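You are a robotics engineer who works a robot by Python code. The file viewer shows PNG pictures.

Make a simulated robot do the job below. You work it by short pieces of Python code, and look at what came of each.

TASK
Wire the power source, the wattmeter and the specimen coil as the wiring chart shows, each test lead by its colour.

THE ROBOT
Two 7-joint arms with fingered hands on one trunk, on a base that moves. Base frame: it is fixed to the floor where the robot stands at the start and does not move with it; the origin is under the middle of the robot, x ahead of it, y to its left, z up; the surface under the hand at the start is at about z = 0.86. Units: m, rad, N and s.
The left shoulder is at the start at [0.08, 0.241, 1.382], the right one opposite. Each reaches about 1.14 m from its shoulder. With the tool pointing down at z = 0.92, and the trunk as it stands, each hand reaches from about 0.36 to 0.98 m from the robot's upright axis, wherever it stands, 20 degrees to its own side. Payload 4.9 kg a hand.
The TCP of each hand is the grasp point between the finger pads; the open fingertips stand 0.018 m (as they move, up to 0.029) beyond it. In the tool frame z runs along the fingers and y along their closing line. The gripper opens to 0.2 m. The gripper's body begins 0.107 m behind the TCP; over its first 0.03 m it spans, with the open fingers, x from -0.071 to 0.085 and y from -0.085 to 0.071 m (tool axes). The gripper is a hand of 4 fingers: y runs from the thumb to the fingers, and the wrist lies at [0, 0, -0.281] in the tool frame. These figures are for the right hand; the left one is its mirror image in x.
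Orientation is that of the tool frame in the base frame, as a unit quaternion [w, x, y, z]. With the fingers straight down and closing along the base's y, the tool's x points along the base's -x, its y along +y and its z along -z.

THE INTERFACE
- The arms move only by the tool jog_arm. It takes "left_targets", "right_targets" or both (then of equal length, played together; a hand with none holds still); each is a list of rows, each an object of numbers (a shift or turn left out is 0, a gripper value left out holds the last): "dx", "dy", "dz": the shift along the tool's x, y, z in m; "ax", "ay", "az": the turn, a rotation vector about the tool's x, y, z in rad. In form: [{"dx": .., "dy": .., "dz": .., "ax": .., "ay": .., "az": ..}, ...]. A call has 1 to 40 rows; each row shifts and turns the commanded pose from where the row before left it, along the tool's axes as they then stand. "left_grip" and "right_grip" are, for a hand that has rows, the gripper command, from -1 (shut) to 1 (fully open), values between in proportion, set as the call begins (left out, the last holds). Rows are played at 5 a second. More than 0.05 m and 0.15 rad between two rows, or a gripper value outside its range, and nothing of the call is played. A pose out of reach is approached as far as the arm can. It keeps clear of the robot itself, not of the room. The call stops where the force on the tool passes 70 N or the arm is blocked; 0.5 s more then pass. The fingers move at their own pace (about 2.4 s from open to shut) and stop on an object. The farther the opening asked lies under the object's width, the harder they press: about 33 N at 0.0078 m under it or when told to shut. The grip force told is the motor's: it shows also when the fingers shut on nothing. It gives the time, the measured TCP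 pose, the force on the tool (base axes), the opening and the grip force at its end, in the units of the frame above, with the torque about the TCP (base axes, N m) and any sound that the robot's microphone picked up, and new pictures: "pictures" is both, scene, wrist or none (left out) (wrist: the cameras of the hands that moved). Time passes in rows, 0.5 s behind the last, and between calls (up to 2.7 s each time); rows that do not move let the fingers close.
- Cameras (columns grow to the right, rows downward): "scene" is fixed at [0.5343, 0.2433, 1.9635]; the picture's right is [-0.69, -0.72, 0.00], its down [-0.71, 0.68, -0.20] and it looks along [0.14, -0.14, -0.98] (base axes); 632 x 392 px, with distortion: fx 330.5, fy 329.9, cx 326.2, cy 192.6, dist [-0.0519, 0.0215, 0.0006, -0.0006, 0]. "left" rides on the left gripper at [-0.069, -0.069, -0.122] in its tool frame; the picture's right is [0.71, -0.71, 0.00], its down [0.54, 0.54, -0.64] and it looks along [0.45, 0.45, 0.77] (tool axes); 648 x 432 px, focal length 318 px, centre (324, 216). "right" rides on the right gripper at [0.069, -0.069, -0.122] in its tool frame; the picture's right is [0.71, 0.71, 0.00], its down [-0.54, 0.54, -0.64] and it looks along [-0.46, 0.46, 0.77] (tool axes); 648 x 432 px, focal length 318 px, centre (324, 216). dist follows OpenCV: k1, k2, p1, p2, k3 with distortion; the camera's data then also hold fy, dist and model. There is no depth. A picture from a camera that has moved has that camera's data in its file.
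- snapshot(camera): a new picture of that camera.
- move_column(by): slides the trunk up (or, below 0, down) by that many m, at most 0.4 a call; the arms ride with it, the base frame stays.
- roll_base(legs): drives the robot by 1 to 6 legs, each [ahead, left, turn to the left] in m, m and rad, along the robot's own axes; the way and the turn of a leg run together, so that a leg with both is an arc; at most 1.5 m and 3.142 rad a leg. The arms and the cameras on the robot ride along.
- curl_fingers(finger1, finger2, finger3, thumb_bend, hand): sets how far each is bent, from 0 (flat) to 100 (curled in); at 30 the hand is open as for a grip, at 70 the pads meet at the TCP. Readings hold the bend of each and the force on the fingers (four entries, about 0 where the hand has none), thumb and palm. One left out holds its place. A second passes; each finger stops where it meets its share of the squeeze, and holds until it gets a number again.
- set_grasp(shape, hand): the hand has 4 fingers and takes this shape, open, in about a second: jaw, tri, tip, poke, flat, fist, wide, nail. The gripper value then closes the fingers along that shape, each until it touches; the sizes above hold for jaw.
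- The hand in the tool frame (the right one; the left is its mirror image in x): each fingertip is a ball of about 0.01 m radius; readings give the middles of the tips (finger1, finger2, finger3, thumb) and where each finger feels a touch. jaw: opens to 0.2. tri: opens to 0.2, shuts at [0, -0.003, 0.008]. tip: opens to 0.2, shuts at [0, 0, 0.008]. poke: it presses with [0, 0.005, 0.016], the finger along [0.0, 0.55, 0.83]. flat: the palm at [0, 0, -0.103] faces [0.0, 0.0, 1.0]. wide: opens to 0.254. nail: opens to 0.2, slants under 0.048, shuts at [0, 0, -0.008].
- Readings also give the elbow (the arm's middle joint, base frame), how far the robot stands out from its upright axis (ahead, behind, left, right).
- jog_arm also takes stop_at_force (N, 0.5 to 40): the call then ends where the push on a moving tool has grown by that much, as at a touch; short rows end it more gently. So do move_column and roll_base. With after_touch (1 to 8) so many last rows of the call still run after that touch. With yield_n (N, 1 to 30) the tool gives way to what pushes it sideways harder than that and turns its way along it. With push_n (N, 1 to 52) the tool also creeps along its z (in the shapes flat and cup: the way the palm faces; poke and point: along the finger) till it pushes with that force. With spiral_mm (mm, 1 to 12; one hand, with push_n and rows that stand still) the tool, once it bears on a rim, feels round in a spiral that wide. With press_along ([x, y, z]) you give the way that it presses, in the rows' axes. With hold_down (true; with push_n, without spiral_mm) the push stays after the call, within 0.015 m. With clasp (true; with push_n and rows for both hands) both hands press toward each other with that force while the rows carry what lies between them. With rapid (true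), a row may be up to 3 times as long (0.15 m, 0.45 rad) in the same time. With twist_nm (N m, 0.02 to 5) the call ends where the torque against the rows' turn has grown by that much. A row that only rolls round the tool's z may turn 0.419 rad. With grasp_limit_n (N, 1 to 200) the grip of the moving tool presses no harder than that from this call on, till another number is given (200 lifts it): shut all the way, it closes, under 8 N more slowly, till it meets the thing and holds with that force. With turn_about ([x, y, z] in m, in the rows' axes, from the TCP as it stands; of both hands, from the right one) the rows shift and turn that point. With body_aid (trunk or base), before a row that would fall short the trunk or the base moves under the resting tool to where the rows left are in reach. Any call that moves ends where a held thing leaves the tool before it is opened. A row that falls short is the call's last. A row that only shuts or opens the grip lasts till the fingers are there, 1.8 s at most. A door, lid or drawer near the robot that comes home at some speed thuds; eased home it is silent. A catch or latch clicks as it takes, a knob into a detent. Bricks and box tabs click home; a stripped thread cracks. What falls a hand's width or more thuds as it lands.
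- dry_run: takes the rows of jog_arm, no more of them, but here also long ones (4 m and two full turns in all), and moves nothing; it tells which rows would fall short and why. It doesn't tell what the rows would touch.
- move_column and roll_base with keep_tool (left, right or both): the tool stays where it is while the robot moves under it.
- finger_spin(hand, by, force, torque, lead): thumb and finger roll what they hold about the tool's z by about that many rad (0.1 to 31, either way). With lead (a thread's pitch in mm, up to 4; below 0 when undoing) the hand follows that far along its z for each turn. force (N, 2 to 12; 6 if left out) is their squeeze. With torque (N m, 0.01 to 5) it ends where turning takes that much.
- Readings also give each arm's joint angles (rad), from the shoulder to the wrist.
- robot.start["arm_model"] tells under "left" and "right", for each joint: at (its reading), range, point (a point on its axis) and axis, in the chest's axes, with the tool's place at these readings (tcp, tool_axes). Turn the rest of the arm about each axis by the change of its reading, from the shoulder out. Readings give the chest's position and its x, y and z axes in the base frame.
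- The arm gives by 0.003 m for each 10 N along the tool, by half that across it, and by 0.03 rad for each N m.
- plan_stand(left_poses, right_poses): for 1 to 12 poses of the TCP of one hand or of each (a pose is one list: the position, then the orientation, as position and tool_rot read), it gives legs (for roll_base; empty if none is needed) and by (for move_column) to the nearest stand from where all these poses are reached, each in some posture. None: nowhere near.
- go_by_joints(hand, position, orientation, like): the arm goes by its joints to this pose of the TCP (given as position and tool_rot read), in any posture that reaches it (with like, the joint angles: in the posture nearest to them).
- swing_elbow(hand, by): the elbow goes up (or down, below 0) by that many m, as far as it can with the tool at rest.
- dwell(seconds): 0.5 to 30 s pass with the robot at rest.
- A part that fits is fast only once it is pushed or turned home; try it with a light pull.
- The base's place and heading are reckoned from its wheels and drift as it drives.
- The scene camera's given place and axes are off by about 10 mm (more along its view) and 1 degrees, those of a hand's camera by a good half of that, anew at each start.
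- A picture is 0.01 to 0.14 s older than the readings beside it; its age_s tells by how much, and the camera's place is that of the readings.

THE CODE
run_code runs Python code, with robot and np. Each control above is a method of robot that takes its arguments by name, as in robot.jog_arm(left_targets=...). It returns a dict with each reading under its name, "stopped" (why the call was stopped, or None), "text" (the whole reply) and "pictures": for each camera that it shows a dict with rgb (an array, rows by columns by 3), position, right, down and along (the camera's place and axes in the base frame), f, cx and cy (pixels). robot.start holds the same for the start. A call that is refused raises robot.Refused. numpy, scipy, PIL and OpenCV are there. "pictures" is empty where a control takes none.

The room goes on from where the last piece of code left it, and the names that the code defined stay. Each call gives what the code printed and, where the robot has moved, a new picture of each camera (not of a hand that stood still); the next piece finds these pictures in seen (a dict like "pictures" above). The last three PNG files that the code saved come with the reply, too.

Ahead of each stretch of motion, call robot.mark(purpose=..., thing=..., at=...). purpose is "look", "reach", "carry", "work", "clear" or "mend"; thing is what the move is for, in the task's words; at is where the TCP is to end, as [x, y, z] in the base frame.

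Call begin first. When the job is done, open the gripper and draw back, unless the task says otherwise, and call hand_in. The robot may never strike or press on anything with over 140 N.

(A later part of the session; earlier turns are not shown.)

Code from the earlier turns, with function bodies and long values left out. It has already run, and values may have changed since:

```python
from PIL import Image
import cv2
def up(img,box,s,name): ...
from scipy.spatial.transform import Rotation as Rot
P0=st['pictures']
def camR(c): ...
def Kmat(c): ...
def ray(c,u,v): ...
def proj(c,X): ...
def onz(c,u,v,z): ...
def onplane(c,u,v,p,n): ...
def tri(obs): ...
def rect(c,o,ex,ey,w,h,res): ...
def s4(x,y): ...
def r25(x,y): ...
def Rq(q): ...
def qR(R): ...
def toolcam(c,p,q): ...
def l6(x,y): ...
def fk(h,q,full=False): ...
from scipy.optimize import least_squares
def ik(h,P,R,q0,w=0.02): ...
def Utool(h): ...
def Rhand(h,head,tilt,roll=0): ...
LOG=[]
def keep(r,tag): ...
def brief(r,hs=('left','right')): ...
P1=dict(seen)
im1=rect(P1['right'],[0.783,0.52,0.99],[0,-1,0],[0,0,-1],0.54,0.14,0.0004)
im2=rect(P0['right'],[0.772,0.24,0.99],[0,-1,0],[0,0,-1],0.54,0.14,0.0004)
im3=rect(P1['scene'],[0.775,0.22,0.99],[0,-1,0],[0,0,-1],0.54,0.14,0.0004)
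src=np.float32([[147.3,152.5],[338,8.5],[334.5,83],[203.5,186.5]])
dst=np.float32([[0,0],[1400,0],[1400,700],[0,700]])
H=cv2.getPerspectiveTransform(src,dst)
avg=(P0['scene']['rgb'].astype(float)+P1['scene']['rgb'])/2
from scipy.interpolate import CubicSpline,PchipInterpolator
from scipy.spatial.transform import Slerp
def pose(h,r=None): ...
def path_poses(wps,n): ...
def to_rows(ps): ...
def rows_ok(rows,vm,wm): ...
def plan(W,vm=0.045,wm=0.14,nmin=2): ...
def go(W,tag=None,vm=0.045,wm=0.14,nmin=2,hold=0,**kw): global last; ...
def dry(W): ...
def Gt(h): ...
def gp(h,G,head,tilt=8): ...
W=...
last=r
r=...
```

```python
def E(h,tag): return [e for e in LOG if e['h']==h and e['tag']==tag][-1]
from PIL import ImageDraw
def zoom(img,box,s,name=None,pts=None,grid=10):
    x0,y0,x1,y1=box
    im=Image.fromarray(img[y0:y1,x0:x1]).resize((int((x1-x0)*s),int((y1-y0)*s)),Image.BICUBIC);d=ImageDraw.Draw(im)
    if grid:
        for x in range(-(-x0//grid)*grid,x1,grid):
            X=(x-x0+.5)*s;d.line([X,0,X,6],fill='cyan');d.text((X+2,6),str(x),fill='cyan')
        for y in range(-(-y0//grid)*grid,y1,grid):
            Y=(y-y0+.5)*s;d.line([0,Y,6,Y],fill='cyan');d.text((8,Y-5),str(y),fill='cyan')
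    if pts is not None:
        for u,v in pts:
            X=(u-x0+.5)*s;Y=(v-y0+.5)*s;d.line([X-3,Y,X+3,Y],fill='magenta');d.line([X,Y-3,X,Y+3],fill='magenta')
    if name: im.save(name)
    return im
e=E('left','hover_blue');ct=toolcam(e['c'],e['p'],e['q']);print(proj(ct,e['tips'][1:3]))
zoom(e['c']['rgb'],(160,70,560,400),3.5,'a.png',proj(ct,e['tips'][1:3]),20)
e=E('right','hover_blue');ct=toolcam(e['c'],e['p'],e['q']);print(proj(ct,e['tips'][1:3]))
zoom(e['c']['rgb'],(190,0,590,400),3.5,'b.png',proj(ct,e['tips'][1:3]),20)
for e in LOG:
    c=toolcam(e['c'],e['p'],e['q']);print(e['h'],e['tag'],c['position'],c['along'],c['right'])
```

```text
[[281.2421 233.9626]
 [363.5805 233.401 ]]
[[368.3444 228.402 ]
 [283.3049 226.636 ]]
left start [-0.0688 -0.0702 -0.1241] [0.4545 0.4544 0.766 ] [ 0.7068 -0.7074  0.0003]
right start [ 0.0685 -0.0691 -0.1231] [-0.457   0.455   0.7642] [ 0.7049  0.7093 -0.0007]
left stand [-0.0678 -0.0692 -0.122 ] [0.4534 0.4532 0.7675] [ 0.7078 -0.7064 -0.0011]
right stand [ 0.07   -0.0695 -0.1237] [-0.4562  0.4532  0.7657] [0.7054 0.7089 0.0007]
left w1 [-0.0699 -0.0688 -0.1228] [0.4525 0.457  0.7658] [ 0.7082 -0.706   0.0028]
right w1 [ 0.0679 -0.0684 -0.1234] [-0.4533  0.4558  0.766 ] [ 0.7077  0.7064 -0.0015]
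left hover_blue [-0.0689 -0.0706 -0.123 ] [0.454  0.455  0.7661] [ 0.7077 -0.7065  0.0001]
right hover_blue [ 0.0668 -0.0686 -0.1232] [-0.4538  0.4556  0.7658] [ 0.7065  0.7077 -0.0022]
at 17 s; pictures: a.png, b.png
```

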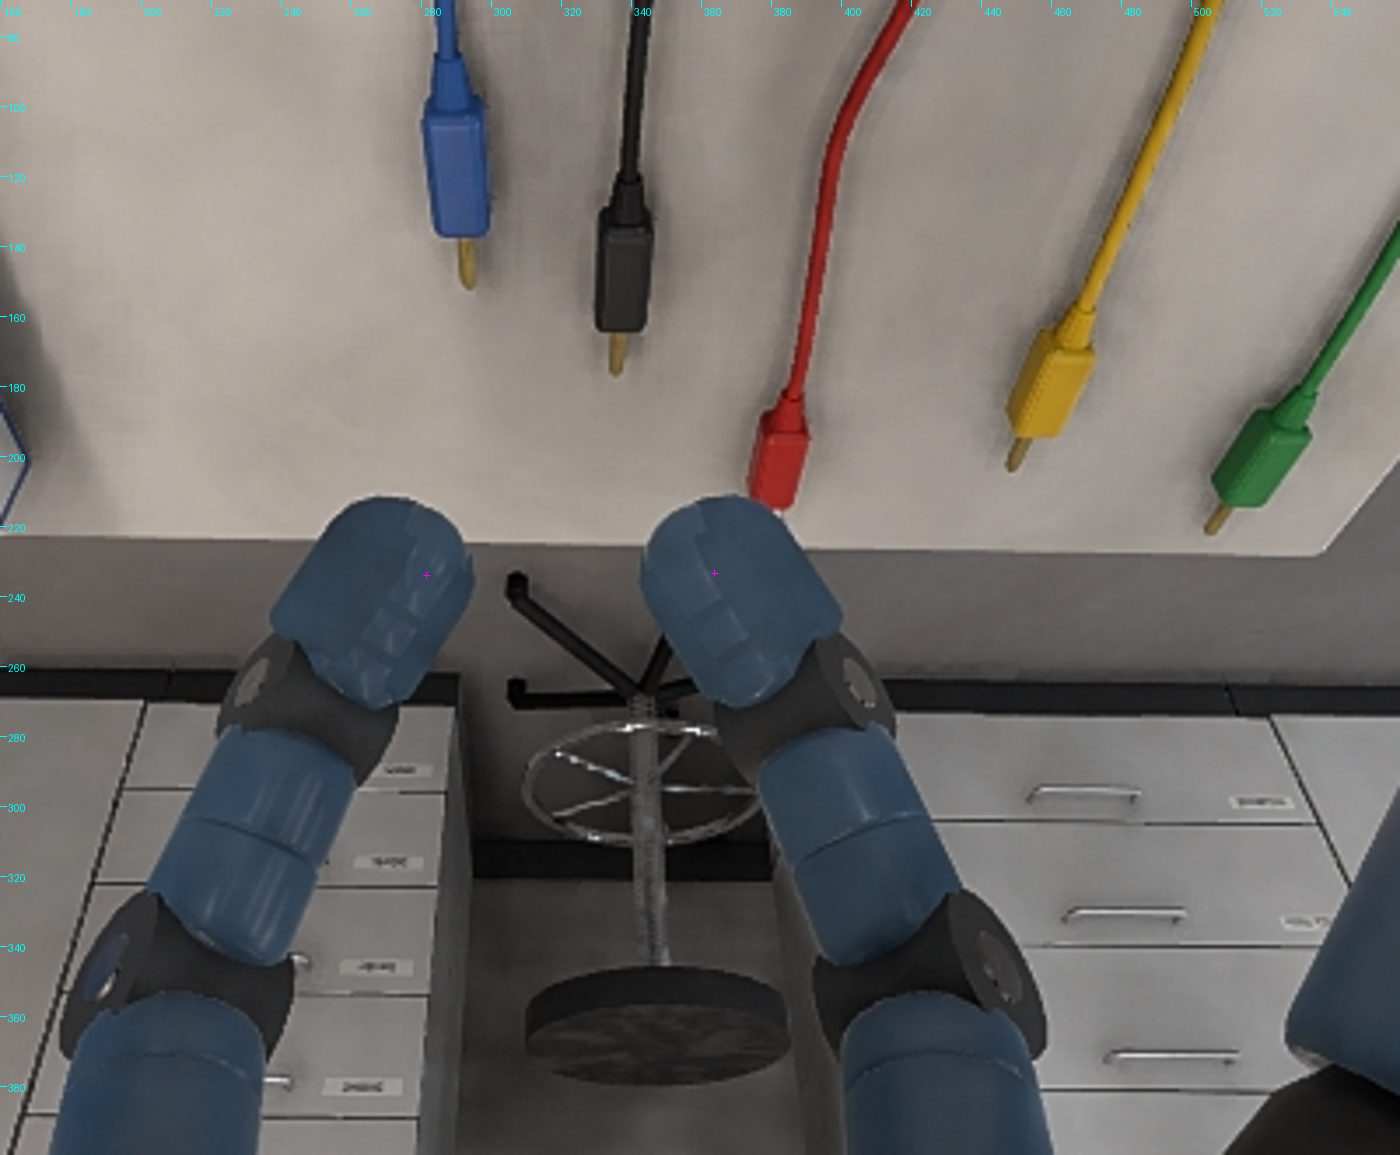

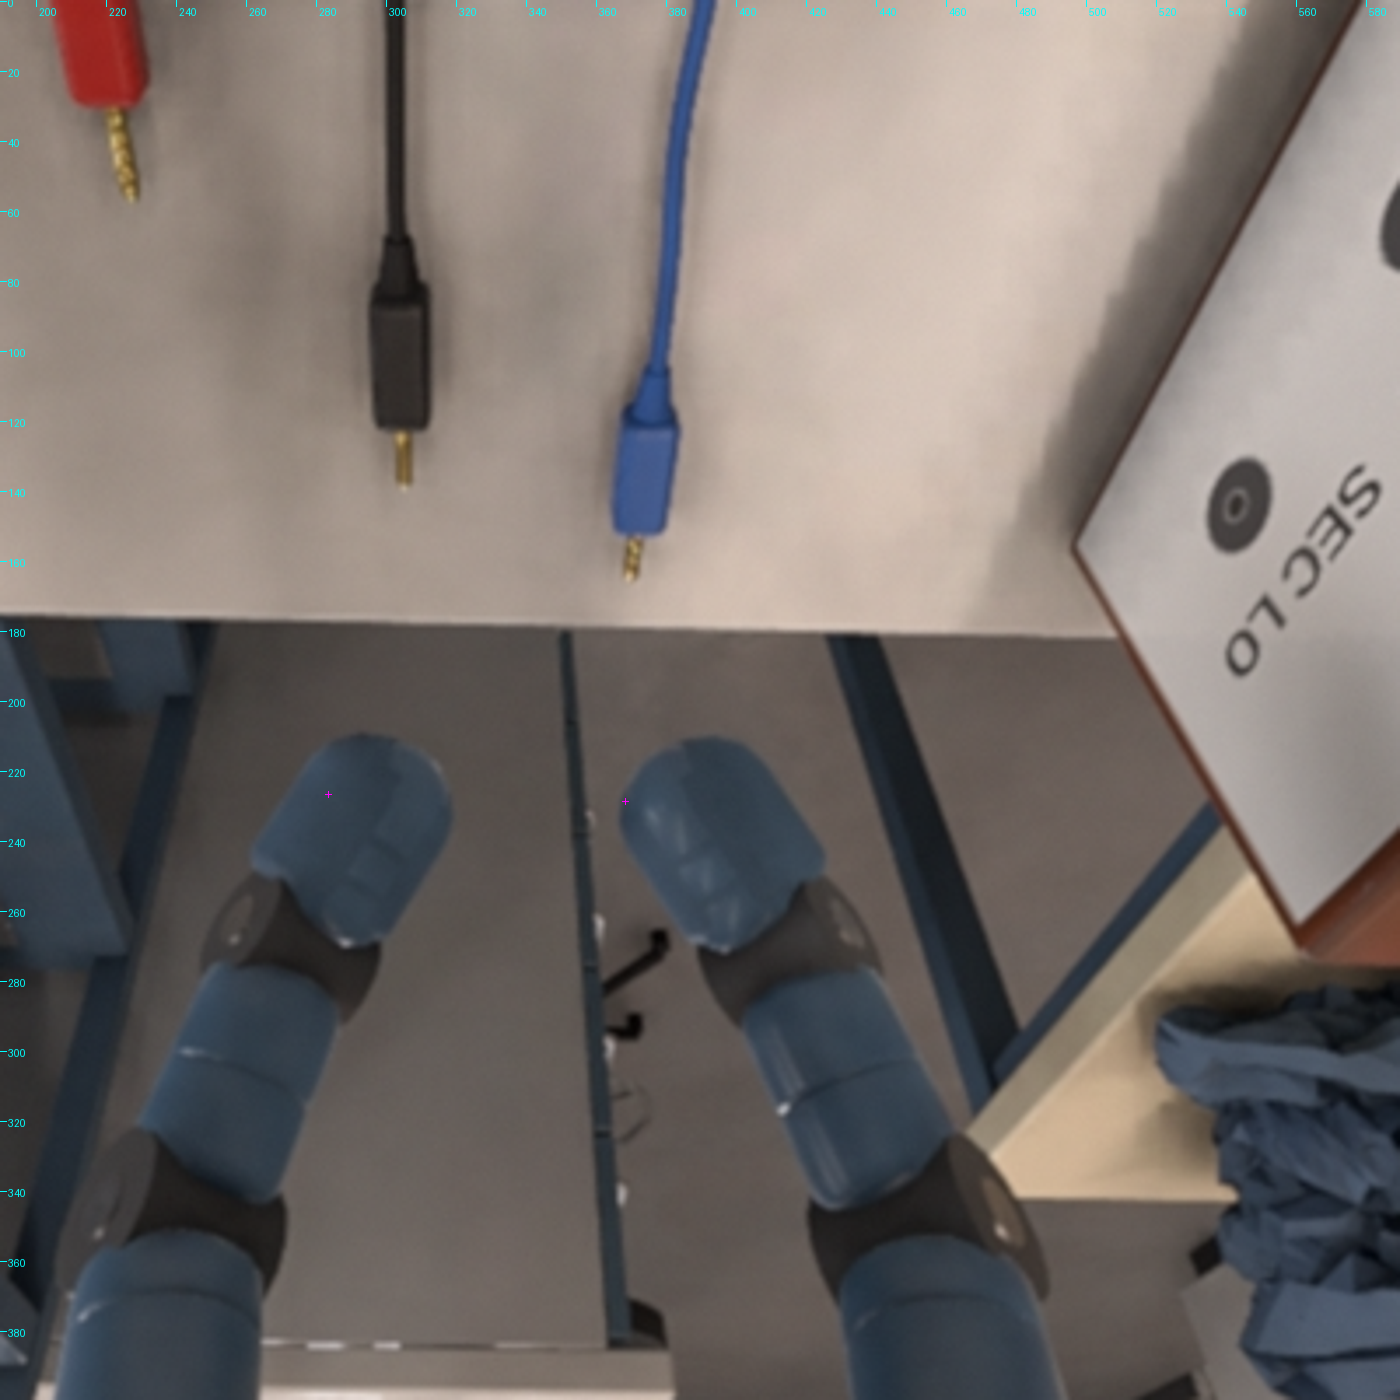

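```python
from scipy.ndimage import gaussian_filter,map_coordinates,label,binary_fill_holes,binary_dilation
from scipy.spatial import ConvexHull
from scipy.optimize import minimize
def projf(c,X):
    if c.get('dist') is not None: return proj(c,X)
    q=(np.atleast_2d(X)-c['position'])@camR(c).T
    return np.c_[c['cx']+c['f']*q[:,0]/q[:,2],c['cy']+c['f']*q[:,1]/q[:,2]]
DIM=dict(W=0.012,L=0.030,pin=0.0165,ch=0.0009,pr=0.002)
def body_pts(D):
    a=D['W']/2;b=D['L']/2;c=D['ch'];P=[]
    for sx in(-1,1):
        for sy in(-1,1):
            for sz in(-1,1):
                P+=[[sx*b,sy*(a-c),sz*(a-c)],[sx*(b-c),sy*a,sz*(a-c)],[sx*(b-c),sy*(a-c),sz*a]]
    return np.array(P)
def grads(img,s=0.7):
    f=img.astype(float)
    return [np.stack([gaussian_filter(f[...,k],s,order=o) for k in range(3)]) for o in((0,1),(1,0))]
def plug_edges(c,C,R,D=DIM,N=120):
    uv=projf(c,C+body_pts(D)@R.T);hv=uv[ConvexHull(uv).vertices];hv=np.vstack([hv,hv[:1]])
    seg=np.diff(hv,axis=0);l=np.linalg.norm(seg,axis=1);s=np.r_[0,np.cumsum(l)]
    t=(np.arange(N)+.5)/N*s[-1];i=np.clip(np.searchsorted(s,t)-1,0,len(l)-1)
    p=hv[i]+seg[i]*((t-s[i])/l[i])[:,None];n=np.c_[seg[i,1],-seg[i,0]]/l[i][:,None]
    ax=projf(c,C+np.outer([-D['L']/2-0.011,0,D['L']/2+D['pin']*0.55,D['L']/2+D['pin']-D['pr']],R[:,0]))
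    d=ax[3]-ax[0];d/=np.linalg.norm(d);nn=np.array([-d[1],d[0]]);sc=c['f']/np.dot(C-c['position'],c['along'])
    w=1/(1+np.exp(-(np.abs((p-ax[1])@nn)-0.0045*sc)*3)); w=np.where((p-ax[1])@d>0,1,w)
    sc2=c['f']/np.dot(C+R[:,0]*0.028-c['position'],c['along'])
    k=np.linspace(0,1,10)[:,None];m=ax[2]+(ax[3]-ax[2])*k;rr=D['pr']*sc2
    ang=np.linspace(-0.8,0.8,7)[:,None];tn=np.cos(ang)*d+np.sin(ang)*nn
    p=np.vstack([p,m+nn*rr,m-nn*rr,ax[3]+tn*rr*0.9]);n=np.vstack([n,np.tile(nn,(10,1)),np.tile(-nn,(10,1)),tn]);w=np.r_[w,np.ones(27)]
    return p,n,w
def escore(G,p,n,w):
    gx=np.stack([map_coordinates(g,[p[:,1],p[:,0]],order=1,mode='constant') for g in G[0]]);gy=np.stack([map_coordinates(g,[p[:,1],p[:,0]],order=1,mode='constant') for g in G[1]])
    g=gx*n[:,0]+gy*n[:,1]
    return (np.sqrt((g**2).sum(0))*w).sum()/w.sum()
def Rz(a): return Rot.from_rotvec([0,0,a]).as_matrix()
def fit_flat(c,uv,head,z,D=DIM,free=False):
    C0=onz(c,*uv,z);x=np.zeros(4)
    for s in(2.0,0.7):
        G=grads(c['rgb'],s)
        def f(x):
            DD=dict(D); 
            return -escore(G,*plug_edges(c,C0+np.array([x[0],x[1],0])*1e-3+ray(c,*uv)*x[3]*5e-3*free,Rz(head+x[2]*0.04),DD))+0.02*x[3]**2*(1 if free else 100)
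        best=min((minimize(f,x+o,method='Nelder-Mead',options=dict(initial_simplex=x+o+np.vstack([np.zeros(4),np.eye(4)*0.7]),xatol=0.02,fatol=0.01)) for o in([np.zeros(4)] if s<1 else [np.zeros(4),np.array([1.5,0,0,0]),np.array([-1.5,0,0,0]),np.array([0,2.5,0,0]),np.array([0,-2.5,0,0])])),key=lambda r:r.fun);x=best.x
    return C0+np.array([x[0],x[1],0])*1e-3+ray(c,*uv)*x[3]*5e-3*free,head+x[2]*0.04,-best.fun
def show_fit(c,fits,s=6,half=32):
    ims=[]
    for C,R in fits:
        p,n,w=plug_edges(c,C,R);u,v=projf(c,C+R[:,0]*0.005)[0];pad=np.pad(c['rgb'],((60,60),(60,60),(0,0)));x0,y0=int(u)-half,int(v)-half
        im=zoom(pad,(x0+60,y0+60,x0+60+2*half,y0+60+2*half),s,grid=0);d=ImageDraw.Draw(im)
        for (a,b),ww in zip(p,w):
            if ww>.5: X,Y=(a-x0+.5)*s,(b-y0+.5)*s;d.ellipse([X-1,Y-1,X+1,Y+1],fill='magenta')
        ims.append(np.array(im))
    return ims
PL={('left','start'):dict(blueL=(319,73),blackL=(323,107),redL=(314,155),yellowL=(355,171),greenL=(368,203)),
('left','stand'):dict(redL=(442,36),yellowL=(488,60),greenL=(491,111)),
('left','w1'):dict(redL=(387,87),yellowL=(457,83),greenL=(492,124)),
('left','hover_blue'):dict(blueL=(290,117),blackL=(338,146),yellowL=(460,179),greenL=(520,200)),
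('right','start'):dict(blueL=(498,256),blackL=(522,254),redL=(558,260),yellowL=(590,236)),
('right','stand'):dict(blueL=(434,189),blackL=(463,186),redL=(507,194),yellowL=(540,160),greenL=(593,143)),
('right','w1'):dict(redR=(207,32),blackR=(184,92),blueR=(191,136)),
('right','hover_blue'):dict(blackR=(304,102),blueR=(374,134),yellowR=(130,53))}
OBS=[];ims=[]
for (h,tag),d in PL.items():
    e=E(h,tag);c=e['c'];fs=[]
    for n,uv in d.items():
        C,hd,sc=fit_flat(c,uv,np.radians(88 if n[-1]=='L' else -92),0.866,free=True);fs.append((C,Rz(hd)))
        print(h,tag,n,C,round(np.degrees(hd),1),round(sc,1))
        OBS.append((e,n,projf(c,C)[0],0.4))
    ims+=show_fit(c,fs,s=3)
while len(ims)%8: ims.append(ims[0]*0)
Image.fromarray(np.vstack([np.hstack(ims[i:i+8]) for i in range(0,len(ims),8)])).save('a.png')
```

```text
left start blueL [0.6721 0.3872 0.8645] 89.3 51.6
left start blackL [0.6334 0.4173 0.8569] 87.3 60.9
left start redL [0.5877 0.4843 0.8553] 87.2 58.5
left start yellowL [0.5163 0.4572 0.8506] 87.2 39.9
left start greenL [0.4517 0.4842 0.8583] 87.1 64.2
left stand redL [0.5867 0.4755 0.8531] 85.4 49.2
left stand yellowL [0.5163 0.447  0.8511] 86.5 38.5
left stand greenL [0.454  0.4771 0.8621] 89.8 60.5
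left w1 redL [0.5901 0.4782 0.8608] 87.4 51.4
left w1 yellowL [0.5209 0.4504 0.8597] 87.4 35.5
left w1 greenL [0.4539 0.479  0.8617] 87.0 58.9
left hover_blue blueL [0.6701 0.3839 0.8657] 89.6 37.5
left hover_blue blackL [0.6331 0.4113 0.8664] 87.6 52.0
left hover_blue yellowL [0.5205 0.4489 0.8666] 87.6 32.8
left hover_blue greenL [0.4516 0.4791 0.8653] 87.4 51.2
right start blueL [0.658  0.41   0.8619] 89.7 37.8
right start blackL [0.6212 0.445  0.858 ] 88.2 46.8
right start redL [0.5754 0.5062 0.8628] 87.7 36.6
right start yellowL [0.5067 0.4763 0.864 ] 88.9 28.1
right stand blueL [0.6562 0.3989 0.863 ] 89.4 33.5
right stand blackL [0.6205 0.4344 0.8552] 87.8 44.2
right stand redL [0.5747 0.495  0.8611] 87.1 33.0
right stand yellowL [0.5061 0.4666 0.8624] 87.7 24.9
right stand greenL [0.4368 0.4997 0.8586] 87.9 38.2
right w1 redR [ 0.5617 -0.174   0.8559] -91.8 29.1
right w1 blackR [ 0.6123 -0.2434  0.8507] -90.5 44.5
right w1 blueR [ 0.6663 -0.2694  0.8558] -90.7 37.6
right hover_blue blackR [ 0.6157 -0.2461  0.8621] -92.0 40.0
right hover_blue blueR [ 0.6716 -0.2757  0.861 ] -90.6 36.0
right hover_blue yellowR [ 0.5007 -0.2083  0.862 ] -91.2 20.1
at 17 s; pictures: a.png
```

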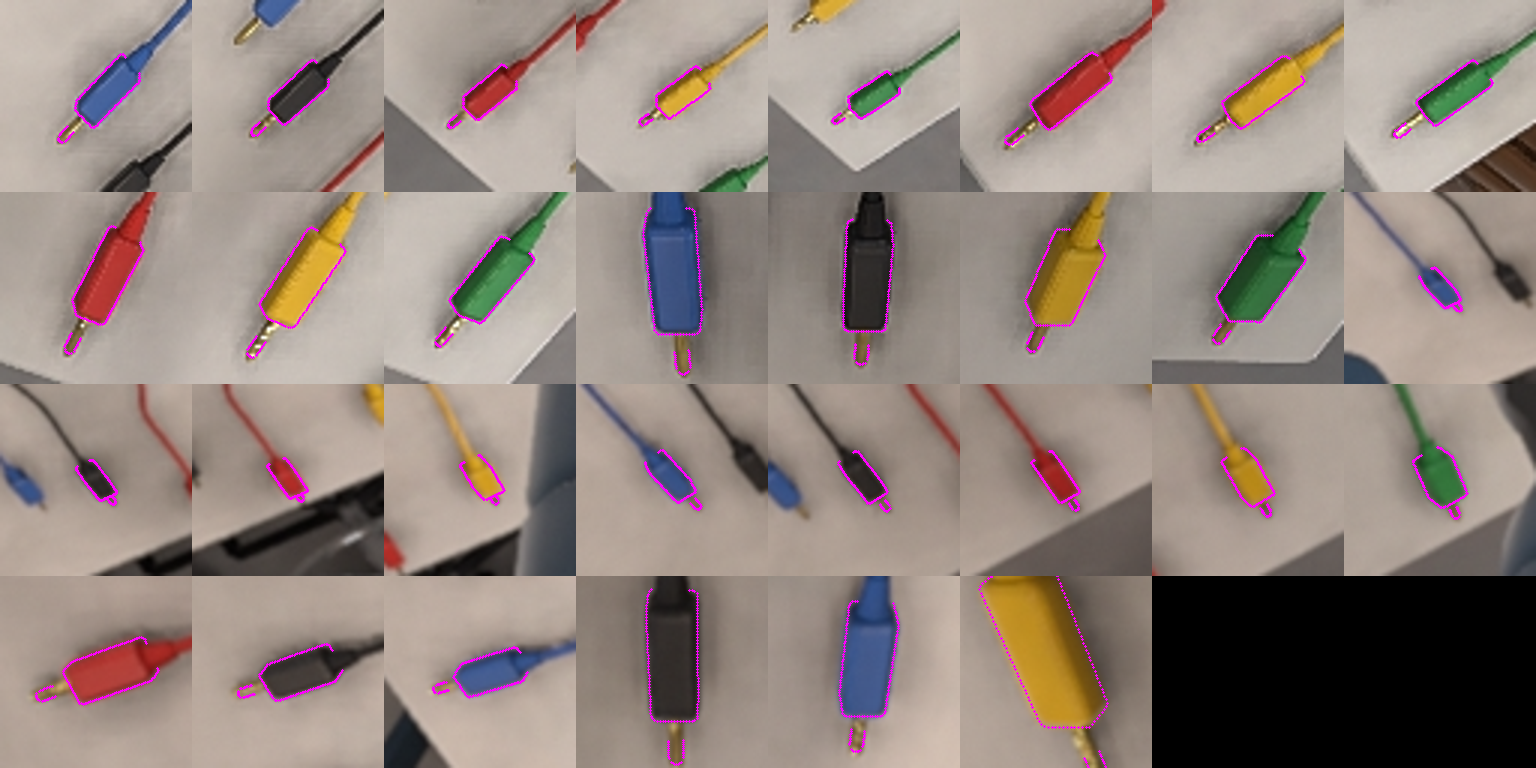

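```python
PH=np.radians(-2.4); NP=np.array([np.cos(PH),np.sin(PH),0]); TP=np.array([-np.sin(PH),np.cos(PH),0]); EZ=np.array([0,0,1.])
def jack_px(c,uv,x0=0.778,ret=False):
    uv=np.array(uv,float)
    for it in range(3):
        X=onplane(c,*uv,[x0,0.1,0.9],NP);res=0.0002;hw=0.0135
        im=rect(c,X+TP*hw+EZ*hw,-TP,-EZ,2*hw+res*1.5,2*hw+res*1.5,res).astype(float).mean(2)
        n=im.shape[0];yy,xx=(np.mgrid[:n,:n]*res-hw);rr=np.hypot(xx,yy)
        ring=(rr>0.0115)&(rr<0.0135)&(yy>-0.009);bg=np.percentile(im[ring],70);fg=np.percentile(im[rr<0.007],40)
        a=np.clip(((bg-im)/(bg-fg)-0.25)/0.5,0,1);a[rr<0.0045]=1;a[rr>0.0118]=0
        dx=(a*xx).sum()/a.sum();dy=(a*yy).sum()/a.sum();uv=projf(c,X-TP*dx-EZ*dy)[0]
    rad=np.sqrt(a.sum()/np.pi)*res
    return (uv,rad,im) if ret else uv
JK={('right','start'):{'SEC LO':(164,48),'SEC HI':(205.5,83.5),'PRI OUT':(251,124.5),'PRI IN':(282,152),'VOLT LO':(339,202.5),'VOLT HI':(361,221.5),'AMP OUT':(385.5,244),'AMP IN':(403,259.5)},
('right','stand'):{'VOLT LO':(212,99),'VOLT HI':(246,129),'AMP OUT':(286,163),'AMP IN':(312,186),'LO':(371.5,238.5),'HI':(388,252.5)},
('right','w1'):{'SEC LO':(236,208),'SEC HI':(271,201),'PRI OUT':(317,191),'PRI IN':(357,182),'VOLT LO':(450,162),'VOLT HI':(496,153),'AMP OUT':(559,139),'AMP IN':(611,128)},
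('right','hover_blue'):{'SEC LO':(544,144),'SEC HI':(599,59)},
('left','hover_blue'):{'LO':(88,125),'HI':(123,184)}}
ims=[]
for (h,tag),d in JK.items():
    e=E(h,tag)
    for n,uv in d.items():
        u,rad,im=jack_px(e['c'],uv,ret=True);print(h,tag,n,u.round(1),round(rad,4));ims.append(im[:135,:135]);OBS.append((e,n,u,0.3))
while len(ims)%10: ims.append(ims[0]*0)
Image.fromarray(np.vstack([np.hstack(ims[i:i+10]) for i in range(0,len(ims),10)]).astype(np.uint8)).save('a.png')
def nomcam(h):
    s=-1 if h=='left' else 1
    a=np.radians(40.0);al=np.array([-s*np.sin(a)/2**.5,np.sin(a)/2**.5,np.cos(a)]);ri=np.array([1,s,0])/2**.5
    return np.array([s*0.0689,-0.0689,-0.1228]),np.array([ri,np.cross(al,ri),al])
CAL={h:np.zeros(6) for h in('left','right')}
def tcam(h,cal=None):
    cal=CAL[h] if cal is None else cal;p,R=nomcam(h);R=Rot.from_rotvec(cal[3:6]).as_matrix()@R
    return dict(position=p+cal[:3],right=R[0],down=R[1],along=R[2],f=317.6,cx=323.5,cy=215.5)
def epose(e):
    "mean of the read TCP pose and of the one implied by the picture's data"
    if 'pp' not in e:
        p,Rc=nomcam(e['h']);R2=Rot.from_matrix(camR(e['c']).T@Rc);R1=Rot.from_matrix(Rq(e['q']))
        R=Rot.concatenate([R1,R2]).mean().as_matrix();e['pp']=((e['p']+e['c']['position']-R@p)/2,R)
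    return e['pp']
def wcam(e,cal=None,d=None):
    p,R=epose(e);t=tcam(e['h'],cal)
    if d is None: d=e.get('d',np.zeros(6))
    R=Rot.from_rotvec(d[3:]).as_matrix()@R;p=p+d[:3]
    c=dict(t);c['position']=p+R@t['position']
    for k in('right','down','along'): c[k]=R@t[k]
    c['rgb']=e['c']['rgb'];return c
FOBS=[('left',[0.0,0.0331,0.0075],[0.0331,0,0.0075],318.6,233.5),('right',[0.0,0.033,0.008],[-0.033,0,0.008],342.8,231.5)]
PTS={}
def BA(verbose=True,zprior=None):
    es=[];[es.append(o[0]) for o in OBS if not any(o[0] is x for x in es)]
    ns=sorted({o[1] for o in OBS});X0=[]
    for n in ns:
        o=[o for o in OBS if o[1]==n]
        X0.append(PTS[n] if n in PTS else (onplane(o[-1][0]['c'],*o[-1][2],[0.778,0.1,0],NP) if n.isupper() else onz(o[-1][0]['c'],*o[-1][2],0.866)))
    ie=[[i for i,x in enumerate(es) if x is o[0]][0] for o in OBS];ip=[ns.index(o[1]) for o in OBS]
    def un(x): return x[:12].reshape(2,6),x[12:15],x[15:15+6*len(es)].reshape(-1,6),x[15+6*len(es):].reshape(-1,3)
    def f(x):
        cal,b,D,X=un(x);res=[];cs=[wcam(e,cal[0 if e['h']=='left' else 1],D[i]) for i,e in enumerate(es)]
        Rb=Rz(b[2])
        for o,i,j in zip(OBS,ie,ip):
            Y=X[j] if o[0]['tag']!='start' else Rb@X[j]+[b[0],b[1],0]
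            res+=list((projf(cs[i],Y)[0]-o[2])/o[3])
        res+=list((cal/[.006,.006,.006,.012,.012,.012]).ravel())+list(b/[.01,.01,.02])+list((D/[.0006,.0006,.0006,.0015,.0015,.0015]).ravel())
        zs=np.array([X[j,2] for j,n in enumerate(ns) if not n.isupper() and n[-1] in 'LR']);res+=list((zs-zs.mean())/0.0002)
        if zprior: res.append((zs.mean()-zprior[0])/zprior[1])
        zs=np.array([X[j,2] for j,n in enumerate(ns) if n.isupper()]);res+=list((zs-zs.mean())/0.0005)
        for h,a,bb,u,v in FOBS:
            m=projf(tcam(h,cal[0 if h=='left' else 1]),[a,bb]).mean(0);res+=[(m[0]-u)/0.5,(m[1]-v)/2.5]
        return np.array(res)
    x0=np.r_[CAL['left'],CAL['right'],np.zeros(3),np.concatenate([e.get('d',np.zeros(6)) for e in es]),np.ravel(X0)]
    s=least_squares(f,x0,x_scale=1e-3,loss='soft_l1',f_scale=2);cal,b,D,X=un(s.x)
    sd=np.sqrt(np.diag(np.linalg.inv(s.jac.T@s.jac)));sc,_,_,sX=un(sd)
    CAL['left'],CAL['right']=cal
    for e,d in zip(es,D): e['d']=d
    PTS.update(dict(zip(ns,X)))
    rr=s.fun[:2*len(OBS)].reshape(-1,2)*np.array([o[3] for o in OBS])[:,None]
    print('rms px',np.sqrt((rr**2).mean()).round(3),'max',np.abs(rr).max().round(2),'base',b)
    if verbose:
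        print(cal,sc,sep='\n')
        for n,x,q in zip(ns,X,sX): print(n,x,q*1000)
        print(np.abs(D).max(0))
BA()
```

```text
right start SEC LO [164.4  47.4] 0.0089
right start SEC HI [205.8  84.1] 0.0089
right start PRI OUT [251.2 124.5] 0.0088
right start PRI IN [282.3 152.1] 0.0087
right start VOLT LO [339.  202.5] 0.0085
right start VOLT HI [360.9 221.9] 0.0086
right start AMP OUT [385.9 244.2] 0.0086
right start AMP IN [403.6 259.8] 0.0088
right stand VOLT LO [211.5  99. ] 0.0089
right stand VOLT HI [246.4 129.4] 0.0089
right stand AMP OUT [285.3 163.3] 0.0087
right stand AMP IN [312.1 186.6] 0.0088
right stand LO [370.9 237.9] 0.0087
right stand HI [387.9 252.7] 0.0085
right w1 SEC LO [235.6 208.6] 0.0082
right w1 SEC HI [270.5 201.1] 0.0083
right w1 PRI OUT [317.4 190.9] 0.0083
right w1 PRI IN [356.5 182.5] 0.0082
right w1 VOLT LO [449.1 162.4] 0.0083
right w1 VOLT HI [495.2 152.4] 0.0084
right w1 AMP OUT [557.9 138.8] 0.0086
right w1 AMP IN [610.5 127.4] 0.0086
right hover_blue SEC LO [543.2 144.2] 0.0079
right hover_blue SEC HI [597.5  59.2] 0.008
left hover_blue LO [ 87.6 125.6] 0.0087
left hover_blue HI [122.7 183.9] 0.0087
rms px 0.07 max 0.23 base [0.0007 0.0004 0.0002]
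[[ 0.0048  0.0009  0.0055 -0.0003  0.0007 -0.0013]
 [-0.0093 -0.0031  0.0045 -0.0021  0.0096  0.0028]]
[[0.0011 0.001  0.0016 0.0045 0.0045 0.0028]
 [0.0006 0.0007 0.0014 0.0023 0.0023 0.0016]]
AMP IN [0.7863 0.2222 0.9042] [1.0289 1.1531 1.8111]
AMP OUT [0.7841 0.1673 0.9042] [1.0115 0.9675 1.8085]
HI [0.7939 0.4171 0.9042] [1.2677 1.8878 1.8153]
LO [0.792  0.3672 0.9042] [1.2056 1.5701 1.8045]
PRI IN [ 0.7744 -0.0777  0.9042] [1.0653 0.6334 1.8173]
PRI OUT [ 0.7723 -0.1327  0.9042] [1.0801 0.7092 1.8161]
SEC HI [ 0.7694 -0.2028  0.9043] [1.1186 0.8287 1.8161]
SEC LO [ 0.7673 -0.2578  0.9043] [1.0873 1.0425 1.7775]
VOLT HI [0.7813 0.0973 0.9043] [1.0025 0.7731 1.8054]
VOLT LO [0.7791 0.0424 0.9043] [1.0068 0.671  1.8036]
blackL [0.631  0.4142 0.8657] [0.7251 1.3788 1.8808]
blackR [ 0.6058 -0.2459  0.8657] [0.6289 1.0557 1.8786]
blueL [0.6672 0.3866 0.8657] [0.7267 1.301  1.879 ]
blueR [ 0.6594 -0.2738  0.8657] [0.7362 1.2182 1.8834]
greenL [0.4539 0.4797 0.8657] [1.0325 1.5772 1.893 ]
redL [0.5873 0.4785 0.8657] [0.8293 1.4871 1.8767]
redR [ 0.5586 -0.1813  0.8657] [0.6475 0.9562 1.8855]
yellowL [0.5204 0.4513 0.8657] [0.8281 1.4666 1.8825]
yellowR [ 0.4941 -0.2092  0.8657] [1.0612 0.9376 1.8855]
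[0.0002 0.0001 0.0003 0.0004 0.0006 0.0004]
at 17 s; pictures: a.png
```

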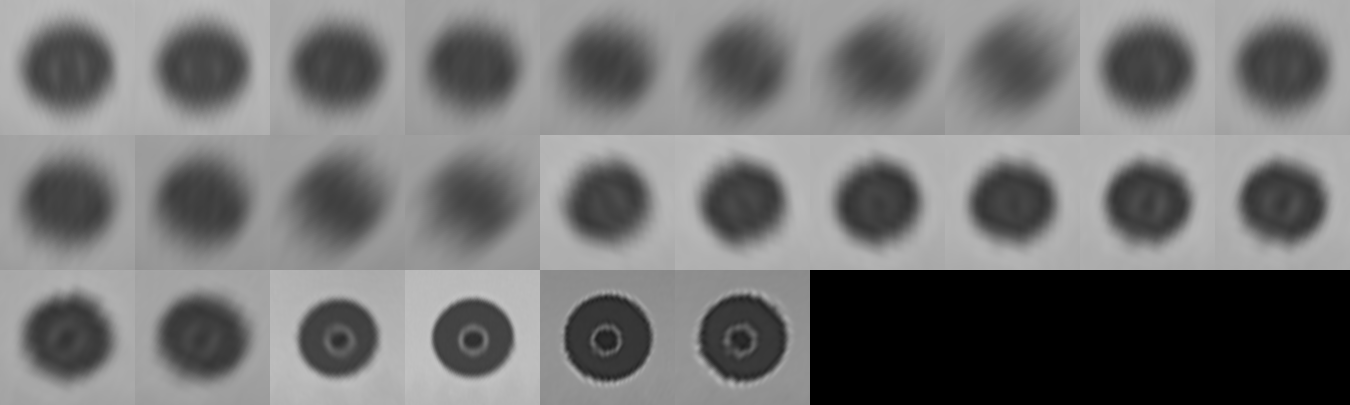

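```python
t=tcam('left')
for off in(0.011,0.013,0.015):
  for n,a,b in [('DIP',(231,264),(405.5,264.5)),('PIP',(187.5,347),(444,347))]:
    print(off,n,onplane(t,*a,[-off,0,0],[1,0,0]),onplane(t,*b,[0,-off,0],[0,1,0]),onplane(t,*b,[-off,0,0],[1,0,0]),onplane(t,*a,[0,-off,0],[0,1,0]))
J=np.array([PTS[n] for n in PTS if n.isupper()]);k=np.polyfit(J[:,1],J[:,0],1);print(np.degrees(np.arctan(k[0])),(J[:,0]-np.polyval(k,J[:,1]))*1000)
for h,n in(('left','blueL'),('right','blueR')):
    e=E(h,'hover_blue');c=wcam(e);C,hd,sc=fit_flat(c,projf(c,PTS[n])[0],np.radians(89 if h=='left' else -91),0.8657);print(n,C,np.degrees(hd))
    G=C+Rz(hd)[:,0]*(-0.004)+[0,0,0.004];p,R=gp(h,G,np.degrees(hd),8);print(p+e['tips']@R.T)
    print('panel gap',[round(float((PTS['AMP IN']-x)@NP),4) for x in p+e['tips']@R.T])
```

```text
0.011 DIP [-0.011   0.0515 -0.01  ] [ 0.0511 -0.011  -0.0106] [-0.011  -0.0417 -0.0682] [-0.0387 -0.011  -0.0661]
0.011 PIP [-0.011   0.0711 -0.0465] [ 0.067  -0.011  -0.0481] [-0.011  -0.0449 -0.0893] [-0.0423 -0.011  -0.0883]
0.013 DIP [-0.013  0.047 -0.014] [ 0.0471 -0.013  -0.0144] [-0.013  -0.0427 -0.07  ] [-0.0396 -0.013  -0.0679]
0.013 PIP [-0.013   0.0659 -0.0491] [ 0.0624 -0.013  -0.0505] [-0.013  -0.0458 -0.0903] [-0.0431 -0.013  -0.0893]
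0.015 DIP [-0.015   0.0425 -0.0181] [ 0.043  -0.015  -0.0181] [-0.015  -0.0437 -0.0719] [-0.0405 -0.015  -0.0697]
0.015 PIP [-0.015   0.0606 -0.0518] [ 0.0578 -0.015  -0.053 ] [-0.015  -0.0467 -0.0914] [-0.0438 -0.015  -0.0903]
2.2589576671995393 [ 0.0217  0.0265 -0.0125  0.0099  0.0134  0.0544 -0.0189 -0.0096 -0.0379 -0.0471]
blueL [0.6672 0.3863 0.8657] 89.3093079631318
[[0.763  0.266  0.8735]
 [0.6901 0.3893 0.8744]
 [0.6438 0.3897 0.8741]
 [0.5687 0.2691 0.8763]]
panel gap [0.025, 0.103, 0.1493, 0.2193]
blueR [ 0.6592 -0.2727  0.8657] -90.20356925333229
[[ 0.7571 -0.1533  0.8733]
 [ 0.6827 -0.275   0.8744]
 [ 0.6354 -0.2751  0.8727]
 [ 0.5626 -0.1539  0.8763]]
panel gap [0.0134, 0.0826, 0.1299, 0.2077]
at 17 s; pictures: none, as the robot has not moved
```

```python
def RhandU(ut,head,tilt,roll=0):
    head,tilt,roll=np.radians([head,tilt,roll])
    f=np.array([np.cos(head),np.sin(head),0]);dn=np.array([0,0,-1.])
    z=dn*np.cos(tilt)+f*np.sin(tilt); u=f*np.cos(tilt)-dn*np.sin(tilt)
    W=np.array([u,np.cross(z,u),z]).T
    ut=np.array(ut,float);zt=np.array([0,0,1.]);T=np.array([ut,np.cross(zt,ut),zt]).T
    return Rot.from_rotvec(f*roll).as_matrix()@W@T.T
chest_p=np.array(last['chest position'])
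def survey(h,ut,tilt,q0,dz=0):
    T=[([0.667,0.385,0.87],89),([0.587,0.478,0.87],88),([0.454,0.48,0.87],88),([0.76,0.042,0.905],-2),([0.775,0.417,0.905],-2)] if h=='left' else [([0.66,-0.27,0.87],-90),([0.56,-0.18,0.87],-92),([0.425,-0.18,0.87],-92),([0.75,-0.258,0.905],-2),([0.765,0.222,0.905],-2)]
    print(h,ut,tilt,dz)
    for P,hd in T:
        q,e=ik(h,np.array(P)-[0,0,dz],RhandU(ut,hd,tilt),np.array(q0));print('  ',P,hd,q.round(2),round(e,4),(fk(h,q,True)[2][3]+[0,0,dz]).round(2))
ql=np.array(last['left_joint angles']);qr=np.array(last['right_joint angles'])
for dz in(0,0.15):
    survey('left',[-1,0,0],45,np.r_[ql[:6],0.5],dz)
    survey('right',[0,-1,0],45,np.r_[qr[:6],-1.5],dz)
    survey('right',[1,0,0],45,np.r_[qr[:6],2.5],dz)
e=E('right','w1');c=wcam(e);e0=E('right','start');c0=wcam(e0);e1=E('right','stand');c1=wcam(e1)
print('coil TL',tri([(c0,*r25(751,503)),(c,383,248)]),'watt TR',tri([(c0,*r25(803,545)),(c,427.5,207),(c1,161,94)]))
zoom(e['c']['rgb'],(180,140,480,340),4.5,'a.png',None,20)
```

```text
left [-1, 0, 0] 45 0
   [0.667, 0.385, 0.87] 89 [ 0.16  1.42 -2.12  1.36 -1.85  1.75  1.29] 0.0002 [0.52 0.5  1.29]
   [0.587, 0.478, 0.87] 88 [ 0.4   1.45 -2.19  1.73 -1.94  1.76  1.43] 0.0002 [0.5  0.61 1.3 ]
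   [0.454, 0.48, 0.87] 88 [ 0.46  1.4  -2.25  2.05 -1.96  1.85  1.73] 0.0003 [0.48 0.64 1.28]
   [0.76, 0.042, 0.905] -2 [-0.09  1.49 -2.13  1.45 -2.47  1.16  0.4 ] 0.0002 [0.52 0.4  1.33]
   [0.775, 0.417, 0.905] -2 [ 0.71  1.53 -2.21  1.89 -2.81  0.95  0.25] 0.0003 [0.44 0.73 1.34]
right [0, -1, 0] 45 0
   [0.66, -0.27, 0.87] -90 [ 0.93  1.18 -1.89  1.58  0.61 -1.85 -0.79] 0.0002 [ 0.35 -0.32  1.2 ]
   [0.56, -0.18, 0.87] -92 [ 0.92  1.19 -2.01  1.86  0.73 -2.01 -0.46] 0.0003 [ 0.36 -0.31  1.2 ]
   [0.425, -0.18, 0.87] -92 [ 1.    1.28 -2.25  2.17  0.8  -2.01 -0.15] 0.0004 [ 0.33 -0.35  1.23]
   [0.75, -0.258, 0.905] -2 [ 1.37  1.3  -1.98  1.8   0.52 -0.68 -2.14] 0.0003 [ 0.2  -0.42  1.25]
   [0.765, 0.222, 0.905] -2 [ 0.45  1.21 -1.9   1.76  0.34 -1.33 -1.49] 0.0002 [ 0.47 -0.16  1.21]
right [1, 0, 0] 45 0
   [0.66, -0.27, 0.87] -90 [ 0.64  0.39 -0.71  1.58 -0.56 -1.87  3.  ] 0.0012 [ 0.26 -0.11  0.98]
   [0.56, -0.18, 0.87] -92 [ 0.69  0.17 -0.84  1.86 -0.73 -2.01  3.  ] 0.0018 [ 0.18 -0.05  0.95]
   [0.425, -0.18, 0.87] -92 [ 0.9  -0.29 -0.82  2.18 -1.01 -1.75  2.75] 0.0006 [0.04 0.08 0.95]
   [0.75, -0.258, 0.905] -2 [ 1.45  1.06 -1.8   1.8   0.57 -0.82  2.23] 0.0002 [ 0.16 -0.39  1.16]
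   [0.765, 0.222, 0.905] -2 [ 0.51  1.01 -1.73  1.76  0.21 -1.39  3.  ] 0.0003 [ 0.43 -0.16  1.14]
left [-1, 0, 0] 45 0.15
   [0.667, 0.385, 0.87] 89 [ 0.03  1.17 -2.16  0.98 -1.96  1.59  1.2 ] 0.0003 [0.48 0.45 1.34]
   [0.587, 0.478, 0.87] 88 [ 0.32  1.2  -2.27  1.41 -2.1   1.63  1.38] 0.0002 [0.48 0.57 1.35]
   [0.454, 0.48, 0.87] 88 [ 0.43  1.15 -2.35  1.73 -2.17  1.75  1.64] 0.0003 [0.45 0.61 1.32]
   [0.76, 0.042, 0.905] -2 [-0.2   1.26 -2.23  1.13 -2.59  0.99  0.47] 0.0003 [0.48 0.35 1.37]
   [0.775, 0.417, 0.905] -2 [ 0.46  1.44 -2.47  1.58 -2.86  0.81  0.52] 0.2388 [0.48 0.64 1.44]
right [0, -1, 0] 45 0.15
   [0.66, -0.27, 0.87] -90 [ 0.83  1.01 -1.97  1.25  0.51 -1.61 -0.77] 0.0002 [ 0.36 -0.26  1.28]
   [0.56, -0.18, 0.87] -92 [ 0.91  0.93 -2.04  1.54  0.45 -1.85 -0.57] 0.0002 [ 0.32 -0.26  1.25]
   [0.425, -0.18, 0.87] -92 [ 1.17  0.9  -2.29  1.85  0.35 -1.95 -0.44] 0.0003 [ 0.24 -0.31  1.23]
   [0.75, -0.258, 0.905] -2 [ 1.31  1.09 -2.08  1.52  0.29 -0.5  -2.07] 0.0004 [ 0.21 -0.38  1.31]
   [0.765, 0.222, 0.905] -2 [ 0.39  1.03 -1.99  1.47  0.16 -1.13 -1.41] 0.0003 [ 0.44 -0.12  1.29]
right [1, 0, 0] 45 0.15
   [0.66, -0.27, 0.87] -90 [-0.25  0.33  0.5   1.25 -0.93 -1.39  3.  ] 0.0048 [0.26 0.01 1.12]
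   [0.56, -0.18, 0.87] -92 [ 1.87 -0.34 -1.59  1.56 -1.11 -1.39  2.97] 0.0319 [0.16 0.12 1.11]
   [0.425, -0.18, 0.87] -92 [ 0.89 -0.34 -0.71  1.85 -0.99 -1.46  3.  ] 0.0007 [0.03 0.1  1.1 ]
   [0.75, -0.258, 0.905] -2 [ 1.41  0.89 -1.88  1.52  0.42 -0.59  2.21] 0.0003 [ 0.17 -0.34  1.24]
   [0.765, 0.222, 0.905] -2 [ 0.49  0.79 -1.75  1.47 -0.   -1.15  3.  ] 0.0004 [ 0.37 -0.12  1.21]
coil TL (array([ 0.745 , -0.0585,  1.0398]), [0.007390430772372048, 0.007390430772372073]) watt TR (array([0.7766, 0.0021, 0.9759]), [0.0017235572153030468, 0.0019523769502264045, 0.002250910751462357])
at 17 s; pictures: a.png
```

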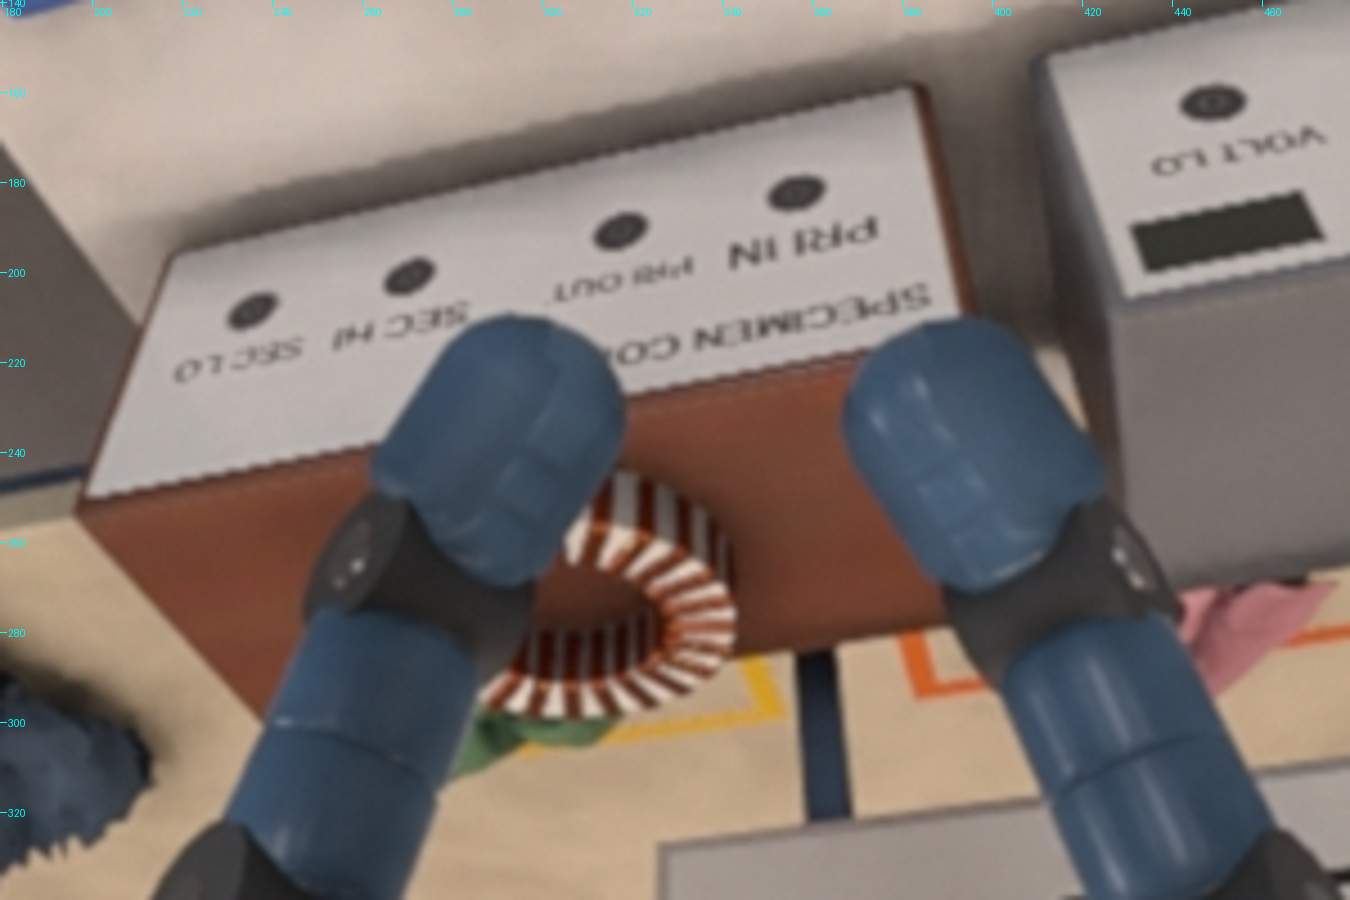

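```python
e=E('right','w1');c=wcam(e)
b=onz(c,317,244,0.975);print('coil front bottom',b,'top',onplane(c,315,255.5,b,NP))
c0=wcam(E('right','start'))
print('ring in start view', [onz(c0,*r25(*p),0.997).round(3) for p in[(318,405),(440,316),(558,440),(470,528)]])
print('box top',onplane(c,197,253,PTS['SEC LO'],NP),onplane(c,427,208,PTS['SEC LO'],NP),'bottom',onplane(c,217,195,PTS['SEC LO'],NP))
for dz in(0.0,0.08):
    survey('left',[-1,0,0],35,np.r_[ql[:6],0.5],dz)
    survey('right',[0,-1,0],49,np.r_[qr[:6],-1.5],dz)
    survey('right',[0,-1,0],37,np.r_[qr[:6],-1.5],dz)
```

```text
coil front bottom [ 0.8007 -0.1415  0.975 ] top [ 0.8006 -0.1436  0.9933]
ring in start view [array([ 0.86 , -0.216,  0.997]), array([ 0.783, -0.198,  0.997]), array([ 0.8  , -0.131,  0.997]), array([ 0.875, -0.133,  0.997])]
box top [ 0.7656 -0.2973  0.9785] [ 0.7781 -0.0005  0.976 ] bottom [ 0.7655 -0.3004  0.8608]
left [-1, 0, 0] 35 0.0
   [0.667, 0.385, 0.87] 89 [ 0.27  1.44 -2.08  1.47 -1.85  1.64  1.28] 0.0002 [0.51 0.55 1.31]
   [0.587, 0.478, 0.87] 88 [ 0.52  1.46 -2.14  1.81 -1.96  1.65  1.39] 0.0002 [0.48 0.66 1.31]
   [0.454, 0.48, 0.87] 88 [ 0.6   1.41 -2.2   2.13 -2.03  1.76  1.65] 0.0003 [0.46 0.69 1.29]
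   [0.76, 0.042, 0.905] -2 [-0.07  1.5  -2.07  1.39 -2.24  1.09  0.2 ] 0.0002 [0.52 0.4  1.33]
   [0.775, 0.417, 0.905] -2 [ 0.68  1.59 -2.17  1.83 -2.48  0.87  0.05] 0.0002 [0.45 0.72 1.37]
right [0, -1, 0] 49 0.0
   [0.66, -0.27, 0.87] -90 [ 0.9   1.18 -1.92  1.56  0.58 -1.88 -0.77] 0.0002 [ 0.36 -0.31  1.2 ]
   [0.56, -0.18, 0.87] -92 [ 0.85  1.24 -2.07  1.83  0.78 -2.01 -0.39] 0.0003 [ 0.38 -0.3   1.22]
   [0.425, -0.18, 0.87] -92 [ 0.91  1.32 -2.3   2.14  0.86 -2.01 -0.06] 0.0004 [ 0.36 -0.33  1.24]
   [0.75, -0.258, 0.905] -2 [ 1.4   1.26 -1.99  1.82  0.39 -0.65 -2.09] 0.0003 [ 0.19 -0.42  1.23]
   [0.765, 0.222, 0.905] -2 [ 0.46  1.2  -1.93  1.77  0.24 -1.34 -1.44] 0.0002 [ 0.47 -0.16  1.21]
right [0, -1, 0] 37 0.0
   [0.66, -0.27, 0.87] -90 [ 1.    1.18 -1.84  1.61  0.68 -1.78 -0.85] 0.0002 [ 0.34 -0.33  1.2 ]
   [0.56, -0.18, 0.87] -92 [ 1.04  1.08 -1.89  1.91  0.64 -2.   -0.62] 0.0002 [ 0.31 -0.33  1.16]
   [0.425, -0.18, 0.87] -92 [ 1.2   1.18 -2.16  2.23  0.68 -2.01 -0.35] 0.0004 [ 0.26 -0.38  1.19]
   [0.75, -0.258, 0.905] -2 [ 1.31  1.34 -1.94  1.76  0.76 -0.76 -2.29] 0.0003 [ 0.23 -0.42  1.27]
   [0.765, 0.222, 0.905] -2 [ 0.45  1.24 -1.84  1.72  0.53 -1.31 -1.59] 0.0001 [ 0.47 -0.16  1.23]
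left [-1, 0, 0] 35 0.08
   [0.667, 0.385, 0.87] 89 [ 0.22  1.32 -2.11  1.32 -1.93  1.57  1.25] 0.0002 [0.5  0.53 1.33]
   [0.587, 0.478, 0.87] 88 [ 0.49  1.34 -2.2   1.67 -2.06  1.59  1.37] 0.0002 [0.47 0.64 1.34]
   [0.454, 0.48, 0.87] 88 [ 0.59  1.28 -2.28  1.99 -2.16  1.71  1.62] 0.0003 [0.44 0.68 1.31]
   [0.76, 0.042, 0.905] -2 [-0.12  1.39 -2.13  1.25 -2.31  1.01  0.23] 0.0002 [0.51 0.38 1.36]
   [0.775, 0.417, 0.905] -2 [ 0.64  1.47 -2.25  1.7  -2.6   0.82  0.1 ] 0.0002 [0.45 0.71 1.39]
right [0, -1, 0] 49 0.08
   [0.66, -0.27, 0.87] -90 [ 0.85  1.09 -1.97  1.4   0.52 -1.76 -0.75] 0.0002 [ 0.36 -0.28  1.24]
   [0.56, -0.18, 0.87] -92 [ 0.9   1.   -2.02  1.67  0.49 -2.   -0.55] 0.0002 [ 0.33 -0.28  1.21]
   [0.425, -0.18, 0.87] -92 [ 0.98  1.12 -2.32  1.98  0.64 -2.01 -0.19] 0.0004 [ 0.32 -0.32  1.24]
   [0.75, -0.258, 0.905] -2 [ 1.38  1.14 -2.04  1.67  0.26 -0.56 -2.05] 0.0004 [ 0.19 -0.4   1.26]
   [0.765, 0.222, 0.905] -2 [ 0.43  1.1  -1.99  1.63  0.14 -1.25 -1.4 ] 0.0003 [ 0.45 -0.14  1.25]
right [0, -1, 0] 37 0.08
   [0.66, -0.27, 0.87] -90 [ 0.96  1.09 -1.89  1.47  0.61 -1.66 -0.84] 0.0002 [ 0.34 -0.31  1.25]
   [0.56, -0.18, 0.87] -92 [ 1.03  1.   -1.97  1.76  0.55 -1.88 -0.63] 0.0002 [ 0.3  -0.31  1.21]
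   [0.425, -0.18, 0.87] -92 [ 1.29  0.98 -2.21  2.07  0.44 -1.97 -0.51] 0.0003 [ 0.21 -0.35  1.2 ]
   [0.75, -0.258, 0.905] -2 [ 1.27  1.27 -2.04  1.63  0.66 -0.65 -2.23] 0.0003 [ 0.24 -0.4   1.31]
   [0.765, 0.222, 0.905] -2 [ 0.42  1.14 -1.9   1.59  0.43 -1.21 -1.57] 0.0002 [ 0.46 -0.14  1.26]
at 17 s; pictures: none, as the robot has not moved
```

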